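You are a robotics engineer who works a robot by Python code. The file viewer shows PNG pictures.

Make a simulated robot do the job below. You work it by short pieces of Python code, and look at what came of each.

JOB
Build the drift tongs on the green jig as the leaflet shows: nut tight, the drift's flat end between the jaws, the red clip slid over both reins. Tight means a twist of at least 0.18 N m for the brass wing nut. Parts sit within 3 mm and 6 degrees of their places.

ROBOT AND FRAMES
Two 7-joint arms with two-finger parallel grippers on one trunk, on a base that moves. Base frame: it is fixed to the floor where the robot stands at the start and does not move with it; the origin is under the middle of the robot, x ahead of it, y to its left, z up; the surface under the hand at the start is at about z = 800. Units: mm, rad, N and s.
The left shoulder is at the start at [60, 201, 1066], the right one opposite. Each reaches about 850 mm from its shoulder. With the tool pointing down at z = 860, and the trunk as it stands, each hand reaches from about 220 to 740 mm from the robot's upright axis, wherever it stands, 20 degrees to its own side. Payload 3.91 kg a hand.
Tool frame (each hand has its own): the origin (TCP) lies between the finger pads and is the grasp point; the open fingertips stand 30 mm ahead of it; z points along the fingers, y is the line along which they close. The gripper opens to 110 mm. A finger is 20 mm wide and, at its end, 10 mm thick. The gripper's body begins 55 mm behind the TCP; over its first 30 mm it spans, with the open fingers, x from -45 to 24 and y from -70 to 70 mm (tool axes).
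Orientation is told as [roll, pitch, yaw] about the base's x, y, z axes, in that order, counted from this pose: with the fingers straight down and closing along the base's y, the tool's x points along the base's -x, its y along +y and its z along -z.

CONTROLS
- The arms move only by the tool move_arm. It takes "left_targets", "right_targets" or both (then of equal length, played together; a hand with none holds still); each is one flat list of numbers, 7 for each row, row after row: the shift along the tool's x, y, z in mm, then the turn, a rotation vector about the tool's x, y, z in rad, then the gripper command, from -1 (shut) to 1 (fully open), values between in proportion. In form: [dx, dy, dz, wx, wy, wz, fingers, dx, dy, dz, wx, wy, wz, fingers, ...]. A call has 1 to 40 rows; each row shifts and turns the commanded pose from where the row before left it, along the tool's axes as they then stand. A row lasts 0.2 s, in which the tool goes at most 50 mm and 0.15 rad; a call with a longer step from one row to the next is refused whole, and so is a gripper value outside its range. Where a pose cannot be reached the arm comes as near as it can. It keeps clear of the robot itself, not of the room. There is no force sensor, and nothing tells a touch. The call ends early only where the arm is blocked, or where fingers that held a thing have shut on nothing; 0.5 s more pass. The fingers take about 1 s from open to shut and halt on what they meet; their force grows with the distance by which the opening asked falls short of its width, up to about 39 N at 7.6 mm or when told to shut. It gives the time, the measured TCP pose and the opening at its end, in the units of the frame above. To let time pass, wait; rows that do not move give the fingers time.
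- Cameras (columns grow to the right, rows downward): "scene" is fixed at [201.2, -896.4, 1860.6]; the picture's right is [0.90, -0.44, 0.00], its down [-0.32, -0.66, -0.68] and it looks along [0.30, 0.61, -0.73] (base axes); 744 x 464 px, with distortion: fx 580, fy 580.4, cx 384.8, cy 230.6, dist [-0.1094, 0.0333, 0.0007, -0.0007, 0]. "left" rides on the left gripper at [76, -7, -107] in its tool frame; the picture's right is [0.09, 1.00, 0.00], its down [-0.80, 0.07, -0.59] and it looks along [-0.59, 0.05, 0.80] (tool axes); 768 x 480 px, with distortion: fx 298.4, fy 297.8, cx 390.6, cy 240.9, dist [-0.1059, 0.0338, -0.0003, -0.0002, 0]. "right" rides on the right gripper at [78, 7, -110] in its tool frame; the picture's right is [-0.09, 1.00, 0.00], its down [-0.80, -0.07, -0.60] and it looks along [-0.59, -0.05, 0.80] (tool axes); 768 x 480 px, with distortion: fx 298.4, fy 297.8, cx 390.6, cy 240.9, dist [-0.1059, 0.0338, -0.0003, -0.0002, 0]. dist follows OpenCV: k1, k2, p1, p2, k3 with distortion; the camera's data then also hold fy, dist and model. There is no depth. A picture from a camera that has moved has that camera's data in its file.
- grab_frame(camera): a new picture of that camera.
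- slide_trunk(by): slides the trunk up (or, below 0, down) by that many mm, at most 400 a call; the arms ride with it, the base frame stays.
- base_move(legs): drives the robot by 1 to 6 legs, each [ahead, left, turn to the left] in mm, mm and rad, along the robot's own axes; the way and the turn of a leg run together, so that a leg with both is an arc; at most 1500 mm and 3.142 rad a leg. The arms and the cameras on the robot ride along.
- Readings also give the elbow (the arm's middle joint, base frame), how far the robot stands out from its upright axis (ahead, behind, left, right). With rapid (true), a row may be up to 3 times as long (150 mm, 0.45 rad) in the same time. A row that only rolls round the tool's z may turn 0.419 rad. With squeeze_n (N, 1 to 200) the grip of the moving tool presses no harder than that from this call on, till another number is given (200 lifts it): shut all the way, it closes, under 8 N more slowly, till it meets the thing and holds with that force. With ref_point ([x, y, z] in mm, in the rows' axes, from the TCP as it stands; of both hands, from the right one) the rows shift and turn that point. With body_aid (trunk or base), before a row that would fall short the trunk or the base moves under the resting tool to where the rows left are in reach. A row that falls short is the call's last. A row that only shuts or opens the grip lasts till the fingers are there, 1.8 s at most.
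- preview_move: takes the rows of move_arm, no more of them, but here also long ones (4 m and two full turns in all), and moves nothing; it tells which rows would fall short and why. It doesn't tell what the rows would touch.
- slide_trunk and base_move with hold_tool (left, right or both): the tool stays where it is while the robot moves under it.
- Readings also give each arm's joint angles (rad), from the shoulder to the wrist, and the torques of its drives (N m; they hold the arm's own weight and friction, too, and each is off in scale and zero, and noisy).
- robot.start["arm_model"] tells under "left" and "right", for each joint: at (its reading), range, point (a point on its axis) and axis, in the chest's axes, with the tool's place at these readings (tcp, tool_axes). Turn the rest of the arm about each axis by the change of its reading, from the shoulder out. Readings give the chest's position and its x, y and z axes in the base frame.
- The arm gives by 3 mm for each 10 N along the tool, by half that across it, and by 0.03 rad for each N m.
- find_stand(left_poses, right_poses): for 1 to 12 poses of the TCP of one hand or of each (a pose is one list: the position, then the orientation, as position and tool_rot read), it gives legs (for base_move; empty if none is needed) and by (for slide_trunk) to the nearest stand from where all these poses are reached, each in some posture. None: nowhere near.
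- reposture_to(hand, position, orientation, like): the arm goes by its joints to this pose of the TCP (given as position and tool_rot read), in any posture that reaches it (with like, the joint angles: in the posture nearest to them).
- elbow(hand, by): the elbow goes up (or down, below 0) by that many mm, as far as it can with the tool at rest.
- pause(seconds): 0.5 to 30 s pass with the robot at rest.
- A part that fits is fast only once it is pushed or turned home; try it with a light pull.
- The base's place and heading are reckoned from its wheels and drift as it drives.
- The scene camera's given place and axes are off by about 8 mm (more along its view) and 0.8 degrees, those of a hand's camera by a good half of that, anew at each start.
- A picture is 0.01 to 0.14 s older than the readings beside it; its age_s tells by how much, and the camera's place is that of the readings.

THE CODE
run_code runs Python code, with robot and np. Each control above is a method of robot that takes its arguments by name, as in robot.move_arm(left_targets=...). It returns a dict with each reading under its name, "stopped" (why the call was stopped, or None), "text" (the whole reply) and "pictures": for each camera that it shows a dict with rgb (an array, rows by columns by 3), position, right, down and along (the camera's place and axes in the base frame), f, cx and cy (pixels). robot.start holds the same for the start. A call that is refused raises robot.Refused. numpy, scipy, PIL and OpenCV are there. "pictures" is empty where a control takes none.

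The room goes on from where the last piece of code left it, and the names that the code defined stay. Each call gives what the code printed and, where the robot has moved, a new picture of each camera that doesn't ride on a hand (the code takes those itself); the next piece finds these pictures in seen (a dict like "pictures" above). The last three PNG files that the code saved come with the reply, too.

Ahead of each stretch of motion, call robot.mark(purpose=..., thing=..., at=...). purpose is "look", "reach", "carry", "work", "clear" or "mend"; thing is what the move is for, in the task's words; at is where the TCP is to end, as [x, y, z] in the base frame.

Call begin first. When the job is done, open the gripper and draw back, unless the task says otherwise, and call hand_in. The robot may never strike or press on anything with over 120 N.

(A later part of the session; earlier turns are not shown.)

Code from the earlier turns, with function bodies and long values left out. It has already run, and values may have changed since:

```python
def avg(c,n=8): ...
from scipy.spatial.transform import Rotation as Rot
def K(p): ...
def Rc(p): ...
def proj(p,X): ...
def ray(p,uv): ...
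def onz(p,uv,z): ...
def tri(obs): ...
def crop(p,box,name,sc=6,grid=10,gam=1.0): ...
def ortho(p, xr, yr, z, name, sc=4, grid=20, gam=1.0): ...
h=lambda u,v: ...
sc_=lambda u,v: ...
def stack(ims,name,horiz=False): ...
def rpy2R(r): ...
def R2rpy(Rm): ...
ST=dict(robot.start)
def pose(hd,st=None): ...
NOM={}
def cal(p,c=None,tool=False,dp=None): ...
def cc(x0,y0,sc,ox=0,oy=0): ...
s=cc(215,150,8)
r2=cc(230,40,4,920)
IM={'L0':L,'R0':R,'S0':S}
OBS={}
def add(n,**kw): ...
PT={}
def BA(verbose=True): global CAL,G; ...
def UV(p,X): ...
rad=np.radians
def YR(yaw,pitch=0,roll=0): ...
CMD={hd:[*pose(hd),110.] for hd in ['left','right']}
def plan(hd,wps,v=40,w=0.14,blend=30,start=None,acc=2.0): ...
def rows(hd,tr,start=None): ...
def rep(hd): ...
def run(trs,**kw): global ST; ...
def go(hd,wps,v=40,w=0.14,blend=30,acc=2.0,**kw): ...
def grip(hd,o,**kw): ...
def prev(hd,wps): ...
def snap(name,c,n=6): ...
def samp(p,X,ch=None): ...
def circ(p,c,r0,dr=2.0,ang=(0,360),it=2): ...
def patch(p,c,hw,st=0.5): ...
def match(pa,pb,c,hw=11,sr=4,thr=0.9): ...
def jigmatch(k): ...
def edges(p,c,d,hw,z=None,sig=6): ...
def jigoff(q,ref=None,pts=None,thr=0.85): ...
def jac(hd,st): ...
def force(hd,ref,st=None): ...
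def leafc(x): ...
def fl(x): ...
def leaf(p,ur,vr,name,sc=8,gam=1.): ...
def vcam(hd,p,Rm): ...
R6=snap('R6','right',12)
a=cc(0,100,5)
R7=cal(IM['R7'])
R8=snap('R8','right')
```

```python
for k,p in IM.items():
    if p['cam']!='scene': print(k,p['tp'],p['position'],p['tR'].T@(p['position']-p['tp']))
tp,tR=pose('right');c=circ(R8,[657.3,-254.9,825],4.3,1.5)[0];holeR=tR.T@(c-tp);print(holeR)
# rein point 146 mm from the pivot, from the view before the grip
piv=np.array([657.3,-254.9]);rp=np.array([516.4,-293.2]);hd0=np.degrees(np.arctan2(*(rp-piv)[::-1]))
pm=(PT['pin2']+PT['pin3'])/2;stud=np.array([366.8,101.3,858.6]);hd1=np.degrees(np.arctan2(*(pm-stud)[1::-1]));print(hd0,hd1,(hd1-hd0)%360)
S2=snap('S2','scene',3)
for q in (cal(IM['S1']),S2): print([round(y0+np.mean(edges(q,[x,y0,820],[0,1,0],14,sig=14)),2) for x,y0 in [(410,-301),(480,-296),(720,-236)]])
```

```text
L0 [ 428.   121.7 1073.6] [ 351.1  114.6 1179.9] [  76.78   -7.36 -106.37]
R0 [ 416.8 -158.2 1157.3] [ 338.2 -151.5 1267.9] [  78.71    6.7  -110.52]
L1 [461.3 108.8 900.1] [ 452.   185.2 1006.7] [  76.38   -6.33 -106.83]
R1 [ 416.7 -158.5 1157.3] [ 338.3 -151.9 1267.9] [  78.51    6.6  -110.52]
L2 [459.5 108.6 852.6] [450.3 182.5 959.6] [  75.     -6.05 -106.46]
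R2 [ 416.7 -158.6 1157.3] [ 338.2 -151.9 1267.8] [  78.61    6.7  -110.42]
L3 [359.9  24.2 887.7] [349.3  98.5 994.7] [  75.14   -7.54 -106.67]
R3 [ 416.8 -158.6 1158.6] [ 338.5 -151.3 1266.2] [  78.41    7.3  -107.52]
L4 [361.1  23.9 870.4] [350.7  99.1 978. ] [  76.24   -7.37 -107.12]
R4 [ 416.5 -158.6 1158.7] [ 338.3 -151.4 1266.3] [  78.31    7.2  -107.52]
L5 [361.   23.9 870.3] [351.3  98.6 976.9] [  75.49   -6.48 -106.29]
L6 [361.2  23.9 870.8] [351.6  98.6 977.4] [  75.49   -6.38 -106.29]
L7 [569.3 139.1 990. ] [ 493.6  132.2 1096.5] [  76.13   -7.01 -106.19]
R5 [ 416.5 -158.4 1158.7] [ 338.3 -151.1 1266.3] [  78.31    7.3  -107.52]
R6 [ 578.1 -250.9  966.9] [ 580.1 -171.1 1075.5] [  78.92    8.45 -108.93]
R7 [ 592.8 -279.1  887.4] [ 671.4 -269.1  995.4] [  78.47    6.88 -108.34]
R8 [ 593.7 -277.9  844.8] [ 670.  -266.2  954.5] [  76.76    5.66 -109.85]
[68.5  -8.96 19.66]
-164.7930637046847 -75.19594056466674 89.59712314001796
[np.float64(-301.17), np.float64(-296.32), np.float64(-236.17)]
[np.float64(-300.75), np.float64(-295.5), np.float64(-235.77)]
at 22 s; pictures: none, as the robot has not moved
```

```python
MEAN={'left':np.array([75.9,-6.9,-106.6]),'right':np.array([78.1,7.0,-109.2])}
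def fuse(p):
    if p['cam']!='scene' and 'tp0' not in p:
        p['tp0']=p['tp'];p['tp']=(p['tp']+p['position']-p['tR']@MEAN[p['cam']])/2
for p in IM.values(): fuse(p)
def snap(name,c,n=6):
    p=avg(c,n);p['cam']=c
    if c=='scene': p['tp']=np.zeros(3);p['tR']=np.eye(3)
    else: p['tp'],p['tR']=pose(c);p['open']=ST[c+'_opening'];p['cmd']=CMD[c][0].copy();fuse(p)
    IM[name]=p; return cal(p)
Rt=YR(-77.7);t=stud-Rt@holeR;print(t)
p0=CMD['right'][0]
wps=[([p0[0],p0[1],900],YR(-164),None),([t[0],t[1],915],Rt,None),([t[0],t[1],889],Rt,None)]
if 'every row' in prev('right',wps)['text']:
    robot.mark(purpose='carry',thing='black tong half',at=[t[0],t[1],870])
    go('right',wps,v=26,w=0.13,blend=20)
    R9=snap('R9','right')
    crop(R9,(200,0,600,310),'r.png',4,20,0.7)
    crop(R9,(300,10,390,80),'s.png',14,10,0.7)
```

```text
[390.15  36.28 878.26]
every row is in reach
right t 26.7 pos [390.   35.9 888.9] rpy [ -0.11   0.29 -77.98] open 7.3 | err [-0.15 -0.38 -0.1 ] [ 0.26  0.17 -0.28] 
   q [-0.695, 0.857, -0.103, 1.798, -0.309, 0.717, 2.239] tq [-3.76, -12.74, 1.1, -3.56, -0.1, -0.05, -0.19] chest [2.3, 0.4, 1065.8]
at 27 s; pictures: scene, r.png, s.png
```

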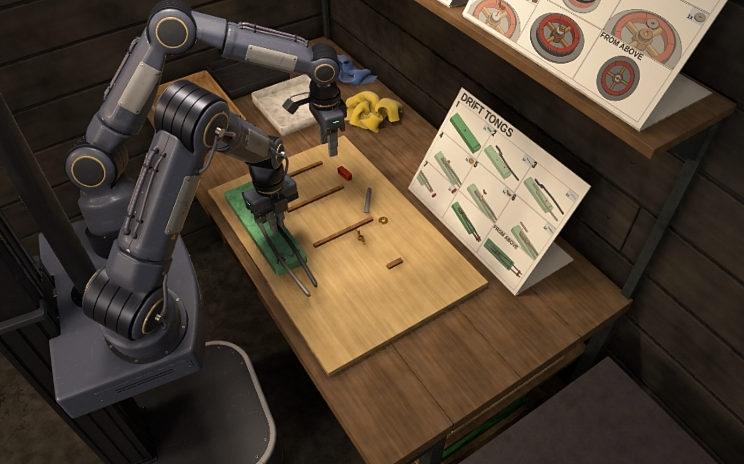

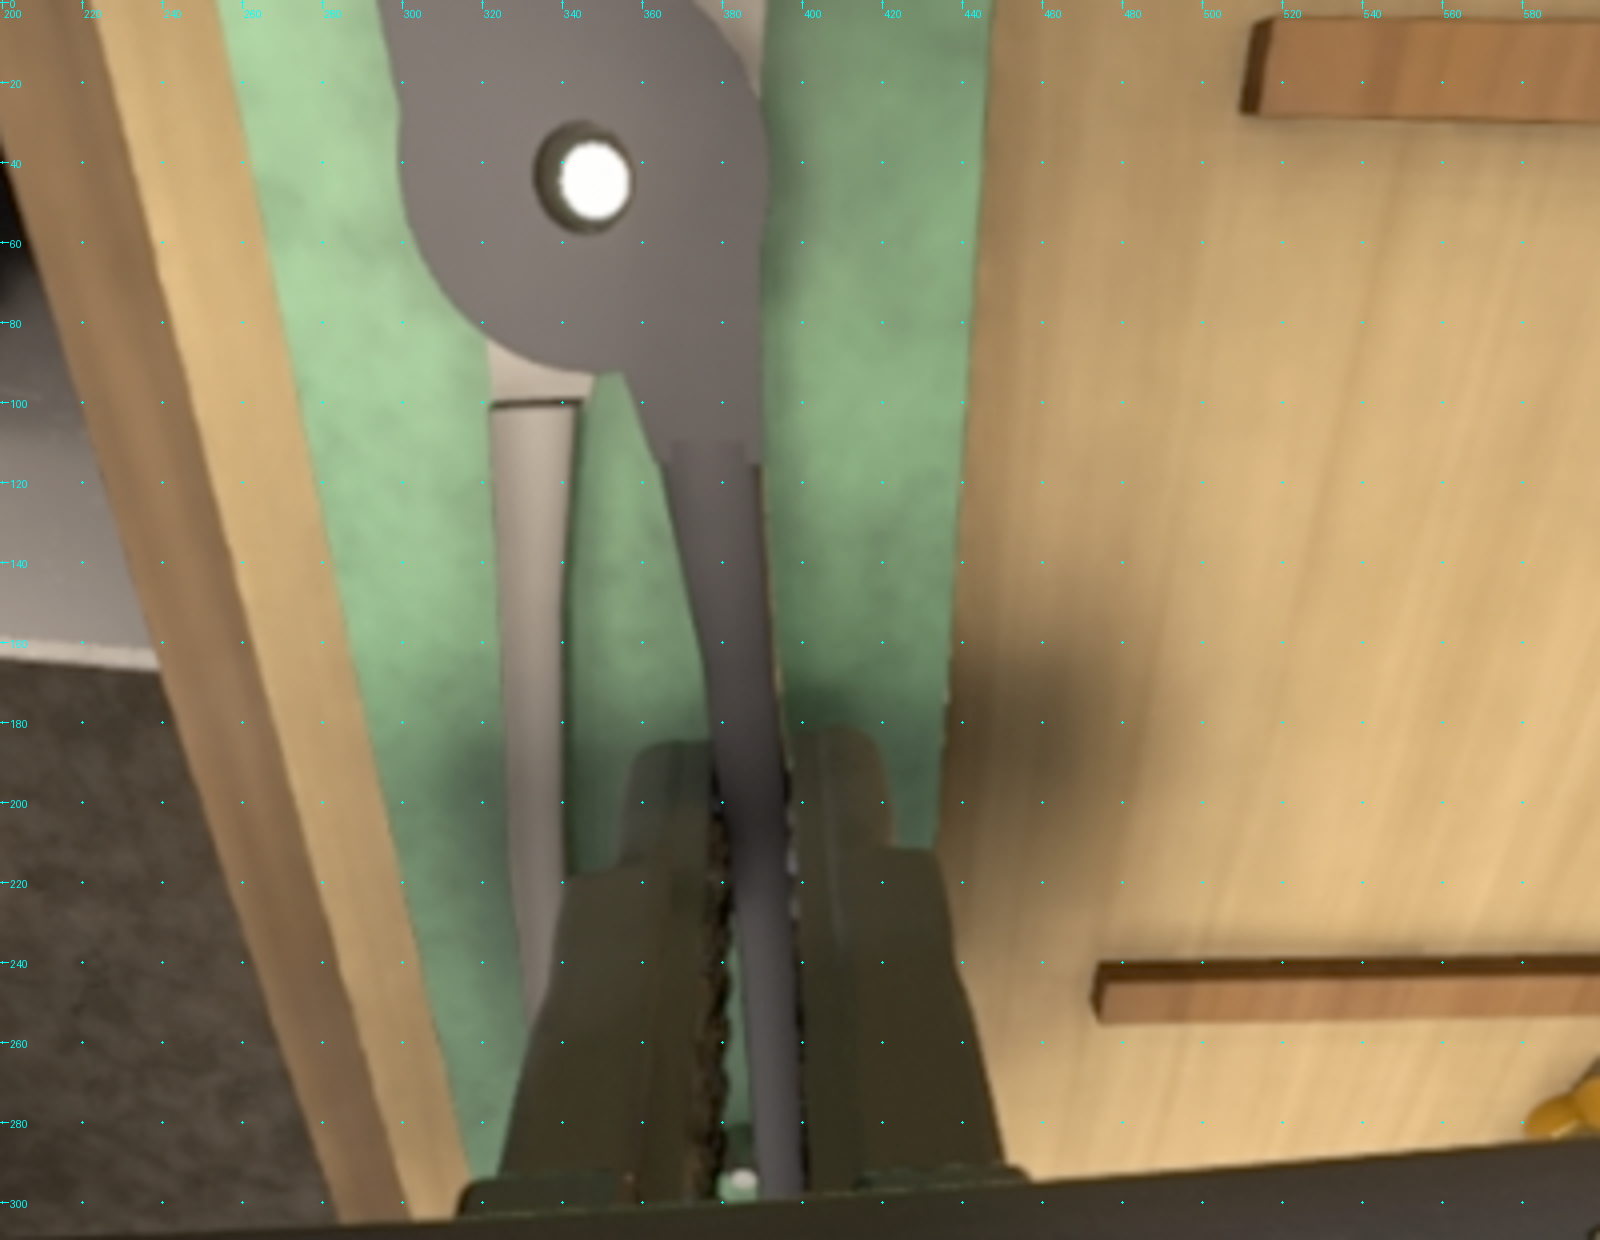

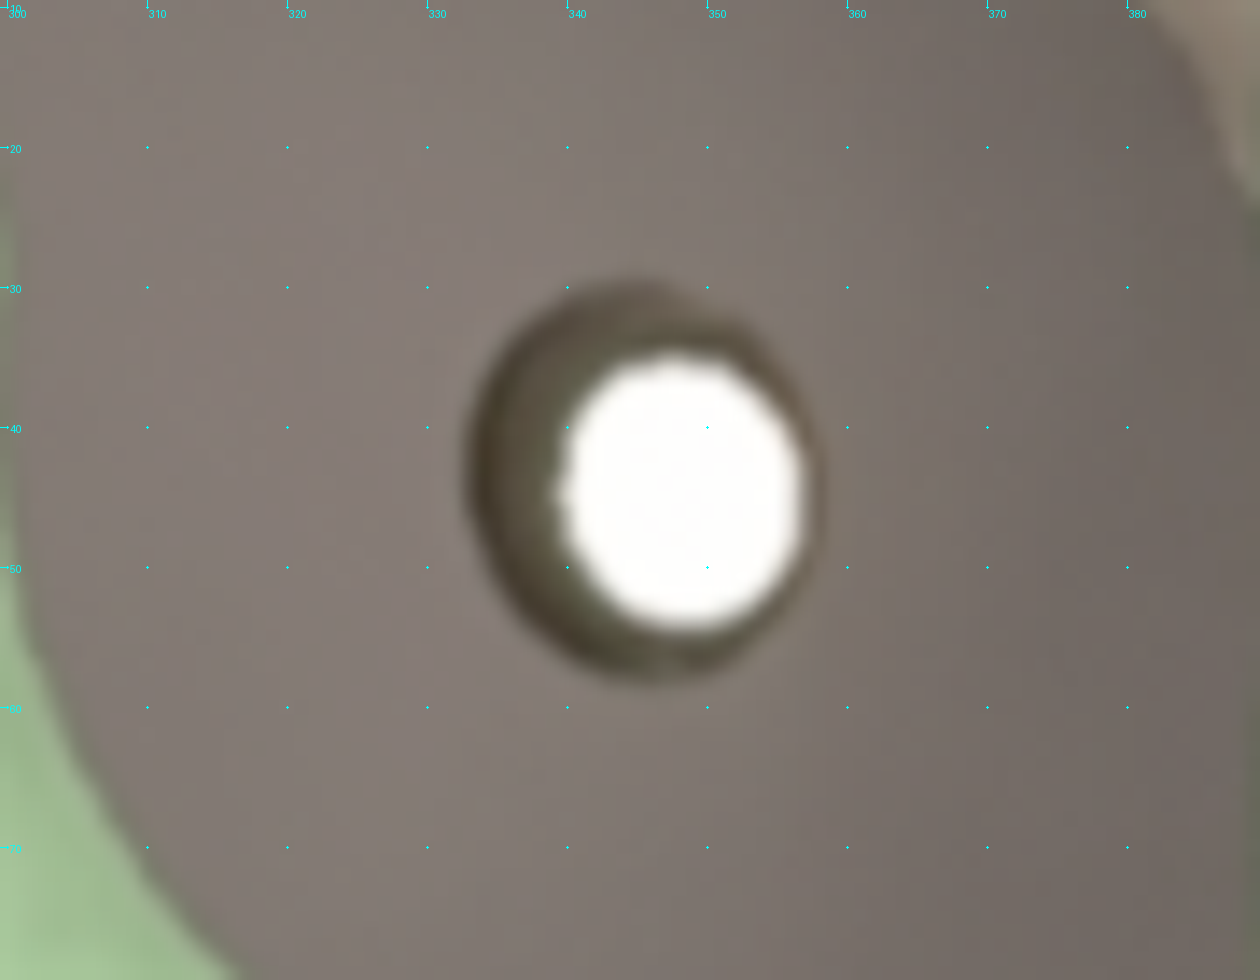

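```python
hz=R9['tp']+R9['tR']@holeR
c1=circ(R9,hz,16,ang=(170,250));c2=circ(R9,onz(R9,(345.5,44),hz[2]),4.3,0.6);c3=circ(R9,onz(R9,(348.2,44.5),858.6),3.1,0.8);print(c1,c2,c3,onz(R9,(345.5,44),hz[2]))
print('pin2',onz(R9,cc(200,0,4)(743,1179),846.7),PT['pin2'],'rein',onz(R9,cc(200,0,4)(781,1190),866),'mid',pm)
d=c3[0]-onz(R9,(345.5,44),hz[2]);d[2]=0;print(d)
if np.linalg.norm(d)<0.8:
    ref=ST
    go('right',[(CMD['right'][0]+d+[0,0,-3],YR(-77.55),None),(CMD['right'][0]+d+[0,0,-10],None,None)],v=4,blend=1);force('right',ref)
    R10=snap('R10','right');crop(R10,(200,0,600,310),'r.png',4,20,0.7)
```

```text
(array([366.48, 101.22, 869.66]), np.float64(15.78), 0.0) (array([366.34, 101.27, 869.66]), np.float64(4.12), 0.08) (array([366.31, 100.67, 858.6 ]), np.float64(3.14), 0.0) [366.69 101.34 869.66]
pin2 [395.3  -41.93 846.7 ] [395.55 -40.48 846.74] rein [399.25 -23.36 866.  ] mid [403.96 -39.31 846.73]
[-0.38 -0.66  0.  ]
right t 27.8 pos [389.8  35.6 880.4] rpy [ -0.17   0.29 -77.64] open 7.3 | err [ 0.03 -0.02  1.4 ] [ 0.24  0.23 -0.09] 
   q [-0.689, 0.874, -0.105, 1.803, -0.314, 0.695, 2.232] tq [-3.86, -12.81, 1.03, -3.46, -0.1, 0.15, -0.19] chest [2.3, 0.4, 1065.8]
   F on hand ~ [ 0.59  0.64 -0.84] dtq [-0.1  -0.07 -0.07  0.1   0.    0.2   0.  ]
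at 28 s; pictures: scene, r.png
```

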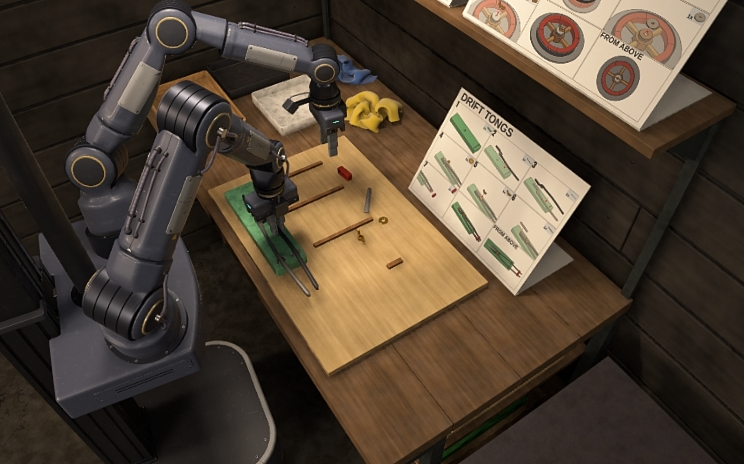

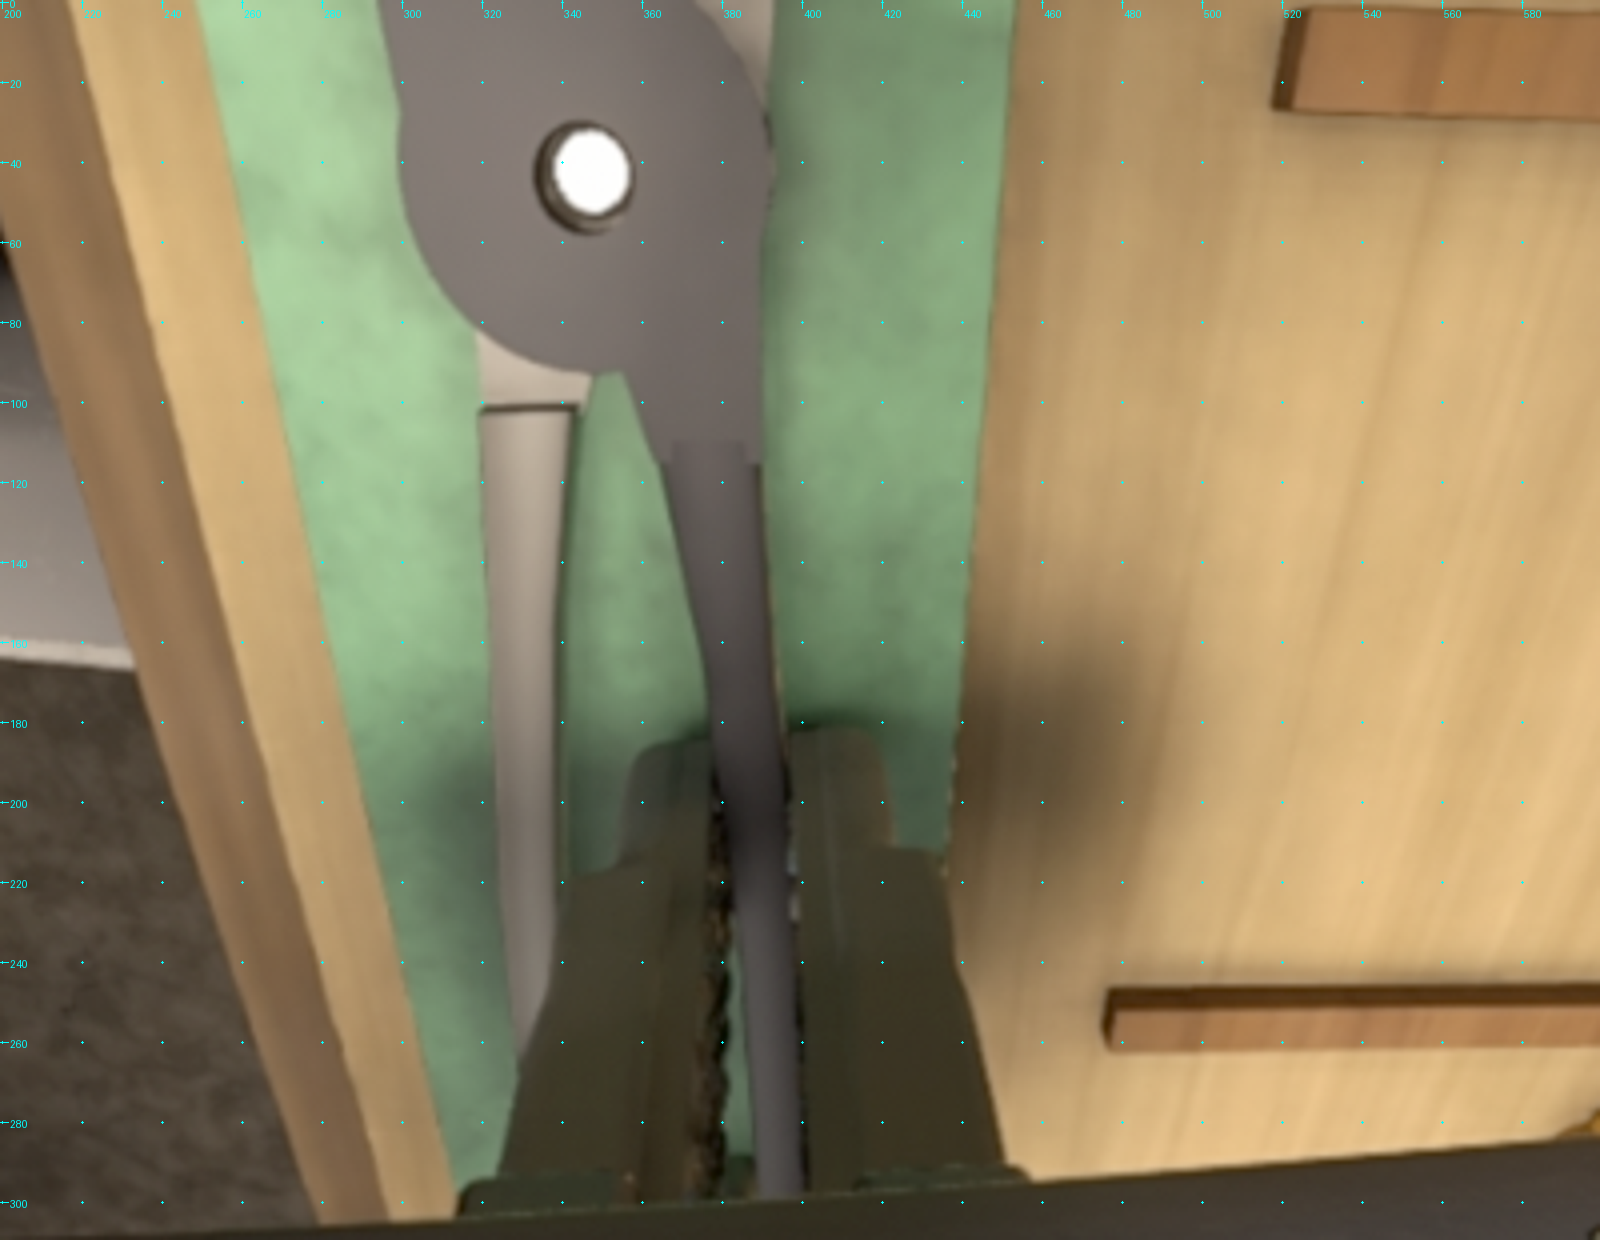

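```python
def about(hd,pt,dyaw,dp=(0,0,0)):
    Q=Rot.from_euler('z',rad(dyaw)).as_matrix();p,Rm,o=CMD[hd];pt=np.array(pt,float)
    return pt+Q@(p-pt)+dp,Q@Rm
for y in (30,0,-10,-20): 
    x0=390.5+(30-y)*0.17;e=edges(R10,[x0,y,858],[1,0,0],5);print(y,x0+np.array(e))
print(onz(R10,cc(200,0,4)(781,1190),858))
pa,Ra=about('right',stud,0.6,(0,0.2,-1.5));ref=ST
go('right',[(pa,Ra,None),(np.r_[pa[:2],868],None,None)],v=4,blend=1);force('right',ref)
R11=snap('R11','right');crop(R11,(200,0,600,310),'r.png',4,20,0.7)
S3=snap('S3','scene',3);crop(S3,(220,180,340,310),'s.png',9,20,0.8)
```

```text
30 [386.1  393.25]
0 [391.  397.6]
-10 [392.7  399.45]
-20 [394.65 401.25]
[398.55 -22.8  858.  ]
right t 29.1 pos [389.7  37.6 870.1] rpy [  0.4   -0.06 -76.89] open 7.3 | err [-0.76  1.53  2.1 ] [ 0.03 -0.4   0.06] 
   q [-0.696, 0.901, -0.115, 1.806, -0.325, 0.663, 2.234] tq [-3.44, -11.84, 1.58, -2.99, 0.29, 0.24, -0.06] chest [2.4, 0.4, 1065.8]
   F on hand ~ [ 1.6  -0.9   1.78] dtq [0.42 0.97 0.55 0.47 0.39 0.09 0.13]
at 29 s; pictures: scene, r.png, s.png
```

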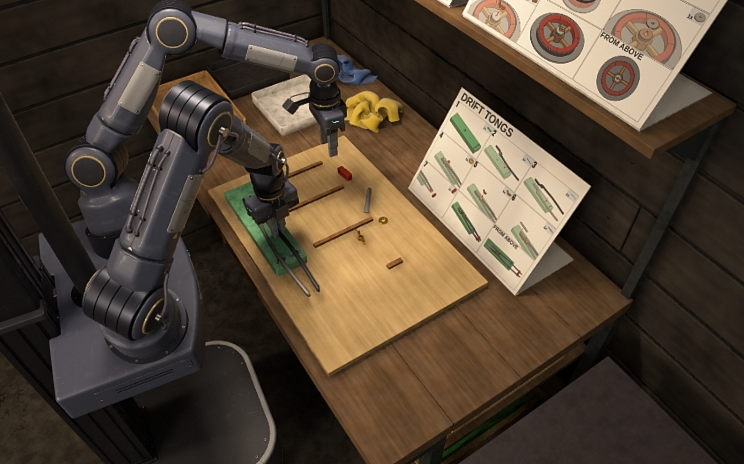

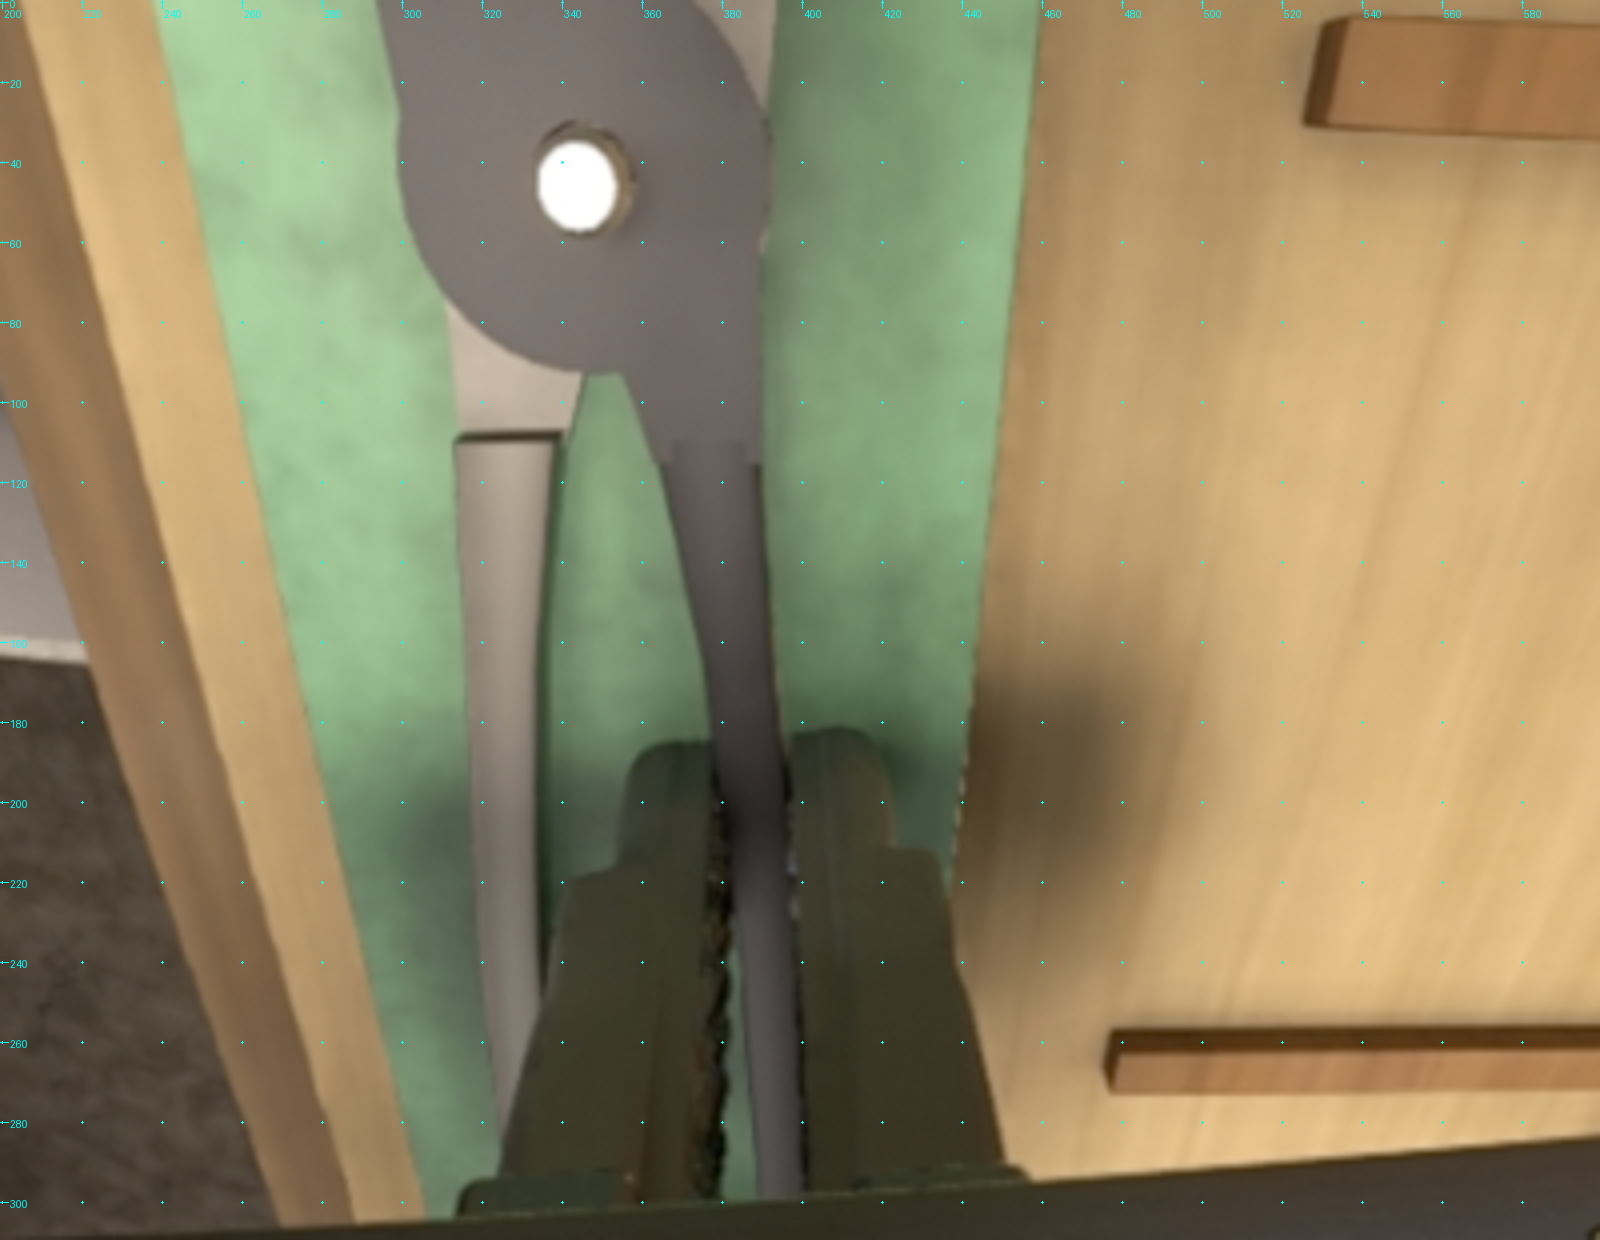

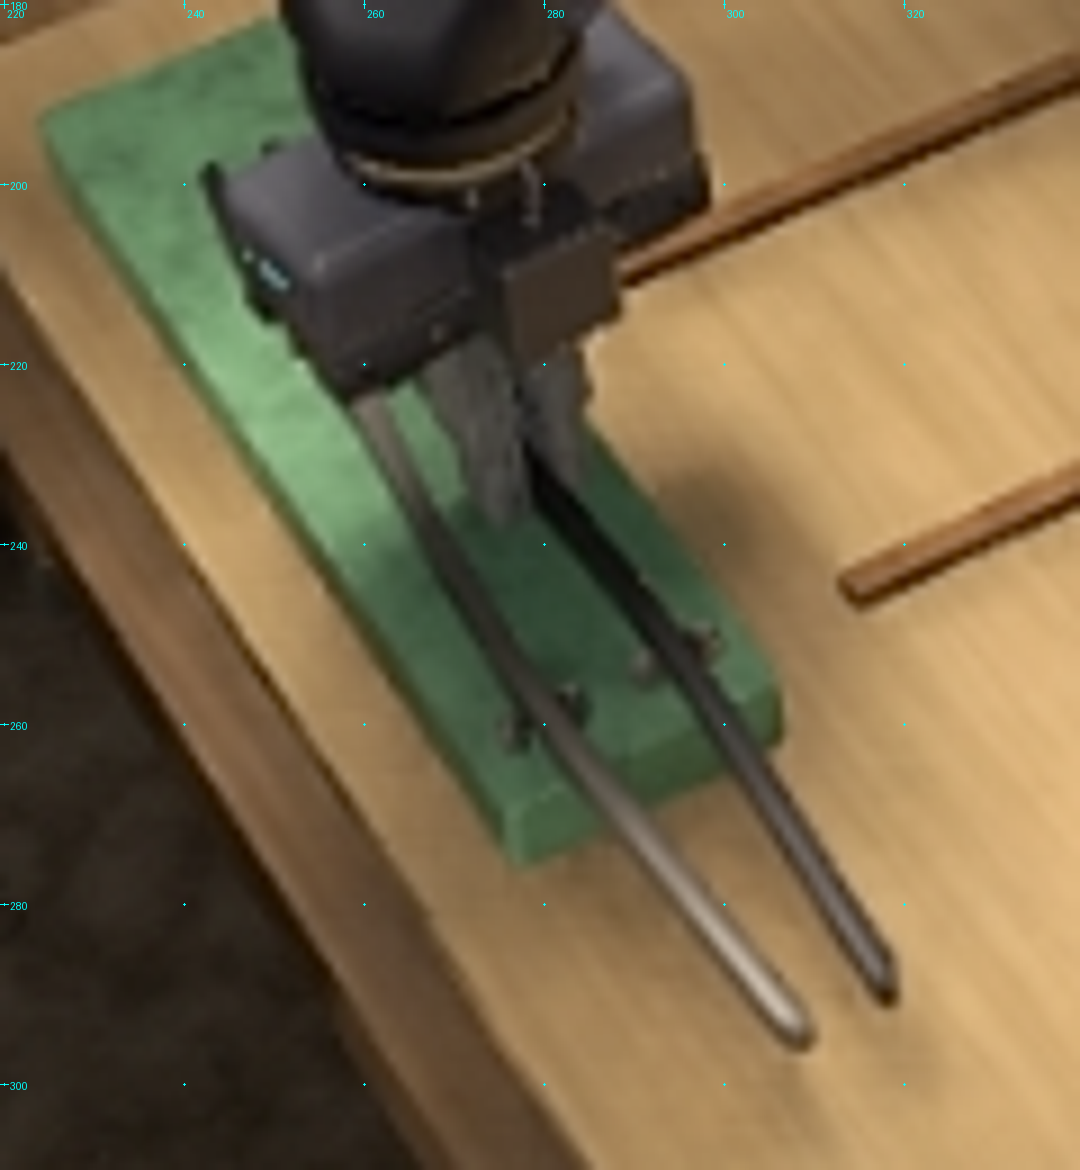

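```python
robot.mark(purpose='work',thing='black tong half, pressed home on the stud',at=[390.4,36,869])
go('right',[(CMD['right'][0]+[0,-0.4,-2],None,None)],v=8);force('right',ref)
R12=snap('R12','right');print(R12['tp'],R11['tp'])
for q in (R11,R12):print(circ(q,onz(q,(343.8,46.3),858.6),3.1,0.8),circ(q,onz(q,(345.5,44),850.5),16,ang=(170,250)))
```

```text
right t 29.5 pos [389.7  37.7 869.6] rpy [  0.29   0.   -76.89] open 7.3 | err [-0.76  2.03  3.6 ] [ 0.06 -0.28  0.06] 
   q [-0.695, 0.902, -0.115, 1.803, -0.325, 0.663, 2.234] tq [-2.74, -9.82, 1.65, -2.12, 0.39, 0.03, -0.16] chest [2.2, 0.4, 1066.0]
   F on hand ~ [ 1.38 -1.94  7.62] dtq [ 1.12  2.99  0.62  1.34  0.49 -0.12  0.03]
[389.71  37.59 869.88] [389.73  37.41 870.37]
(array([366.34, 101.96, 858.6 ]), np.float64(3.11), 0.01) (array([365.84, 102.15, 850.5 ]), np.float64(15.9), 0.04)
(array([366.23, 102.05, 858.6 ]), np.float64(3.11), 0.01) (array([365.86, 102.39, 850.5 ]), np.float64(15.91), 0.0)
at 30 s; pictures: scene
```

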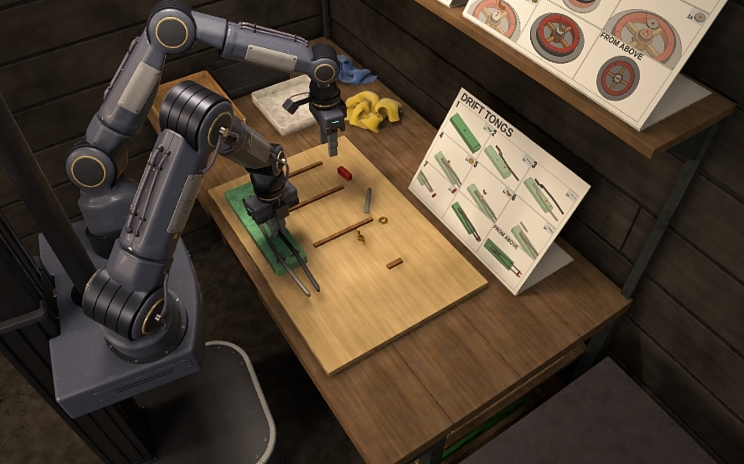

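```python
robot.mark(purpose='clear',thing='black tong half',at=[390,-340,990])
p0=CMD['right'][0].copy()
run({'right':[(p0+[0,0.7,3],CMD['right'][1],0),(p0+[0,0.7,3],CMD['right'][1],19)]})
go('right',[([p0[0],p0[1]+0.7,925],None,19),([390,-340,990],YR(0),60)],v=46,blend=25)
R13=snap('R13','right');S4=snap('S4','scene',3)
robot.mark(purpose='reach',thing='brass washer',at=[642.6,-11.8,843])
go('left',[([642.6,-11.8,905],YR(4),42),([642.6,-11.8,872],None,None)],v=36,blend=25)
L8=snap('L8','left')
crop(L8,(0,0,768,480),'l.png',2,50,0.8)
crop(R13,(384,0,768,240),'r.png',4,50,0.8)
print(circ(L8,[642.6,-11.8,815],12,2),circ(L8,[642.6,-11.8,815],4.3,1.2))
```

```text
right t 31.0 pos [389.5  38.  869.6] rpy [  0.06   0.   -76.95] open 19.3 | err [-0.96  1.63  0.6 ] [ 0.01 -0.06  0.  ] 
   q [-0.695, 0.904, -0.115, 1.801, -0.323, 0.667, 2.232] tq [-3.33, -11.42, 0.83, -3.5, -0.06, -0.08, -0.21] chest [2.1, 0.4, 1065.8]
right t 34.8 pos [ 388.7 -339.9  991.6] rpy [ 0.06 -0.06  0.06] open 58.5 | err [-1.3  0.1  1.6] [ 0.06 -0.06  0.06] 
   q [0.225, 0.206, -0.035, 1.902, -0.401, 0.976, -0.044] tq [-2.65, -7.4, 2.04, -4.42, -0.05, 0.07, -0.1] chest [1.4, 0.4, 1065.2]
left t 37.7 pos [642.4 -11.8 872.2] rpy [0.17 0.17 4.18] open 42.6 | err [-0.2  0.   0.2] [0.16 0.18 0.18] 
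   q [-0.38, 1.377, -0.148, 0.616, -0.192, 1.278, 0.482] tq [-8.18, -22.46, 1.52, -5.95, -0.01, -0.11, -0.04] chest [1.7, 0.0, 1065.2]
(array([642.57, -12.76, 815.  ]), np.float64(11.96), 0.66) (array([642.63, -12.49, 815.  ]), np.float64(4.6), 0.39)
at 38 s; pictures: scene, l.png, r.png
```

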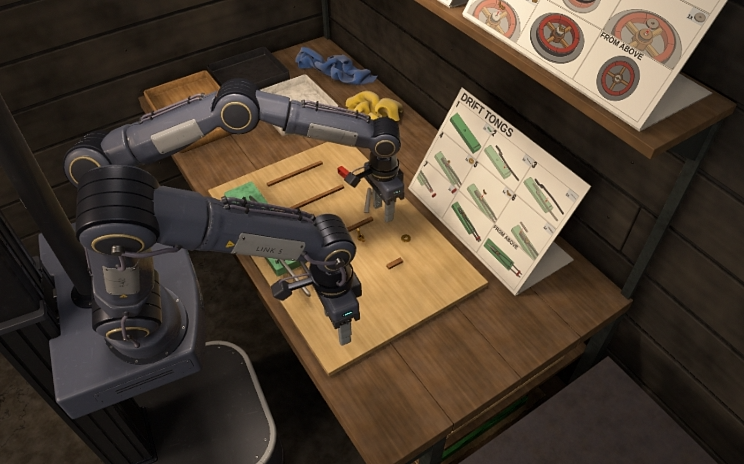

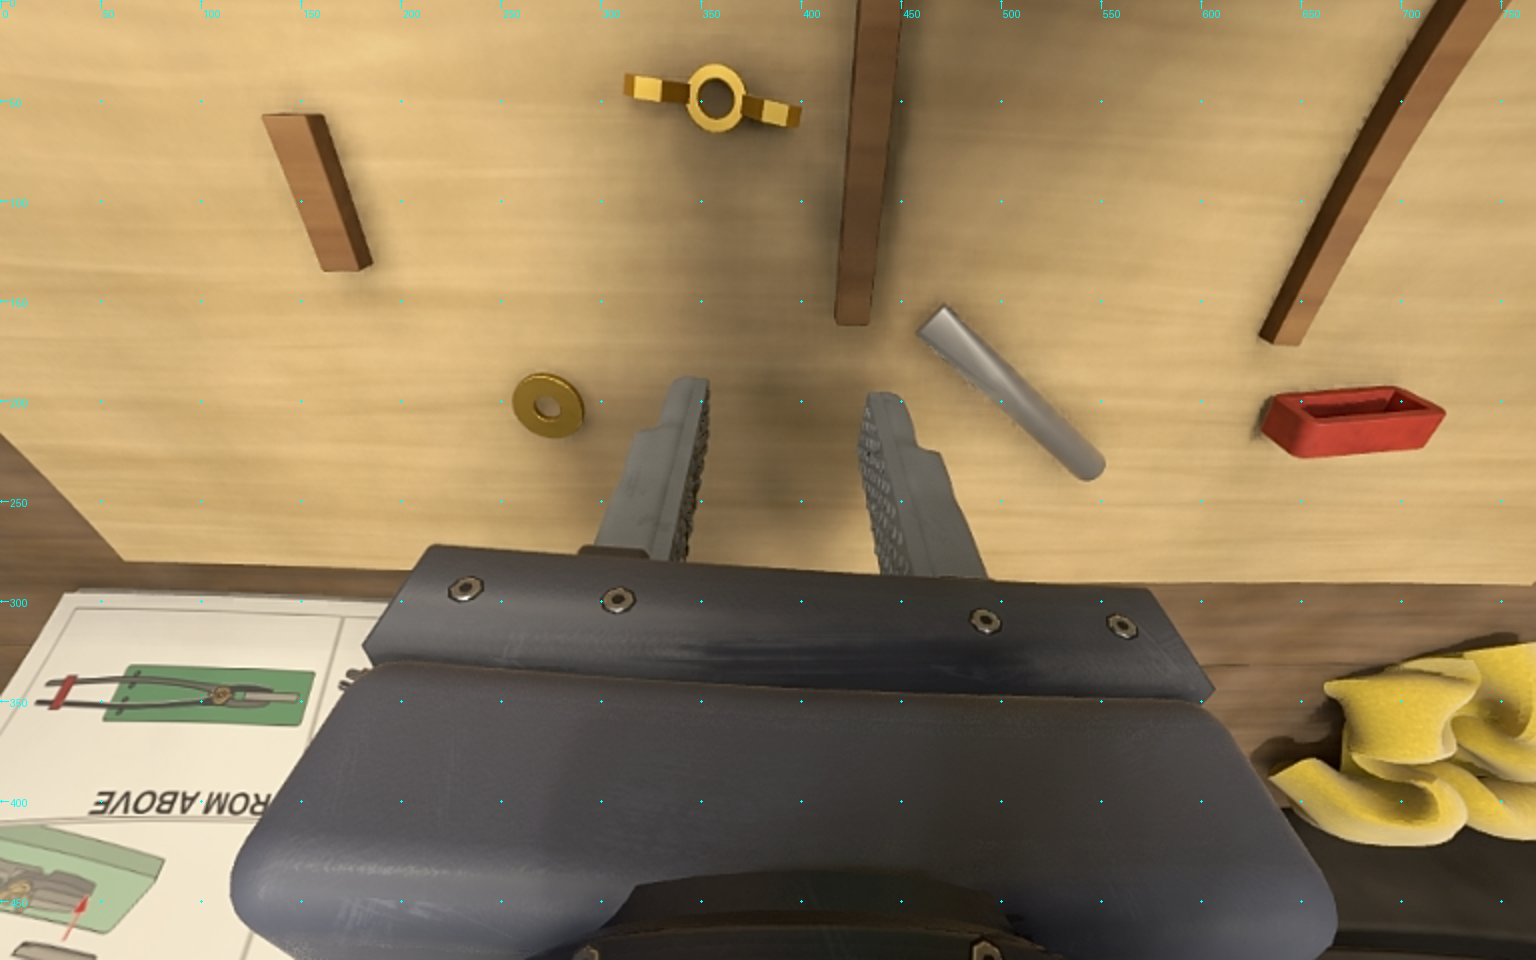

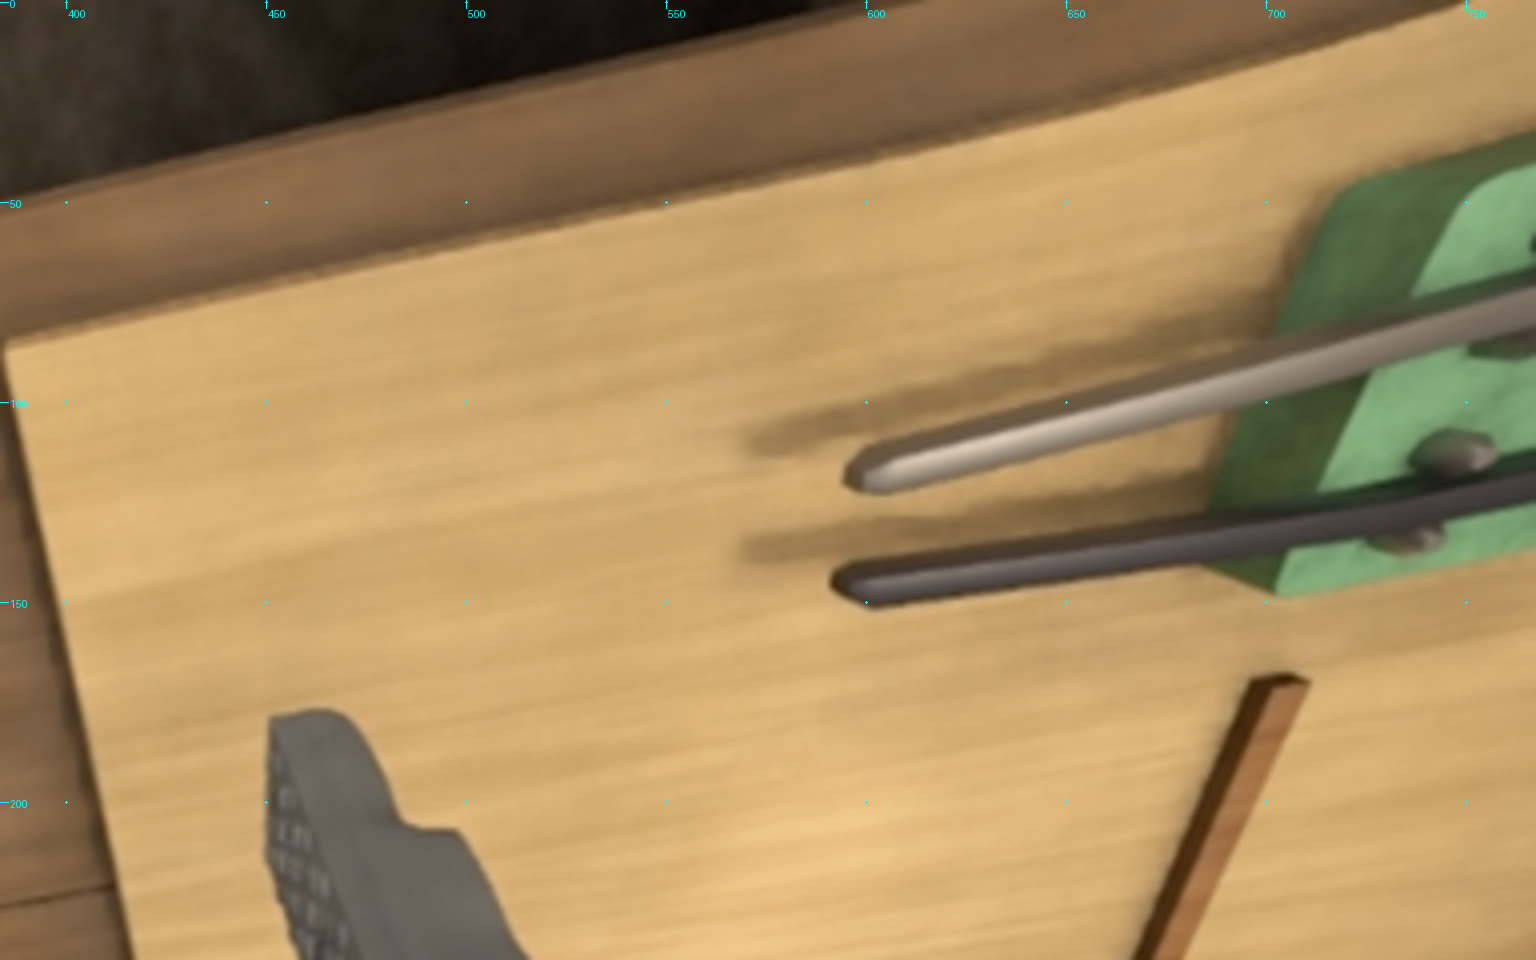

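```python
S5=snap('S5','scene',3)
stack([crop(IM[k],(320,160,430,280),None,5,20) for k in ['S3','S4','S5']],'s.png',True)
w0=onz(L8,h(548,406),815);print(circ(L8,w0,12,1.5),circ(L8,w0,12,1.5,ang=(-110,70)),circ(L8,w0,4.3,1.2))
print(tri([(L8,h(548,406)),(S5,(405.5,237.5))]))
crop(L8,(245,20,445,230),'l.png',7,10,0.8)
crop(L8,(450,140,570,250),'r.png',10,10,0.8)
prev('left',[([w0[0],w0[1],872],None,None),([w0[0],w0[1],842],None,None)])
```

```text
(array([667.14, -88.78, 815.  ]), np.float64(12.48), 0.17) (array([667.55, -89.01, 815.  ]), np.float64(12.13), 0.08) (array([666.96, -88.77, 815.  ]), np.float64(3.78), 0.11)
(array([666.29, -88.53, 815.62]), [array([-0. , -0.3]), array([ 0.1, -0.1])])
left hand would fall short: row 1, 2 (row 1: joint 4 at its end (1 is at the shoulder); short by 30.0 mm and 0.0 rad; no clear posture reaches the last pose from here; it does with the base 100.0 mm ahead and 0.0 to the left; it does with the tool turned by [0.035, -0.524, 0.0] rad about the base axes; with body_aid the robot looks for a place from which the rows are in reach)
at 38 s; pictures: scene, s.png, l.png, r.png
```

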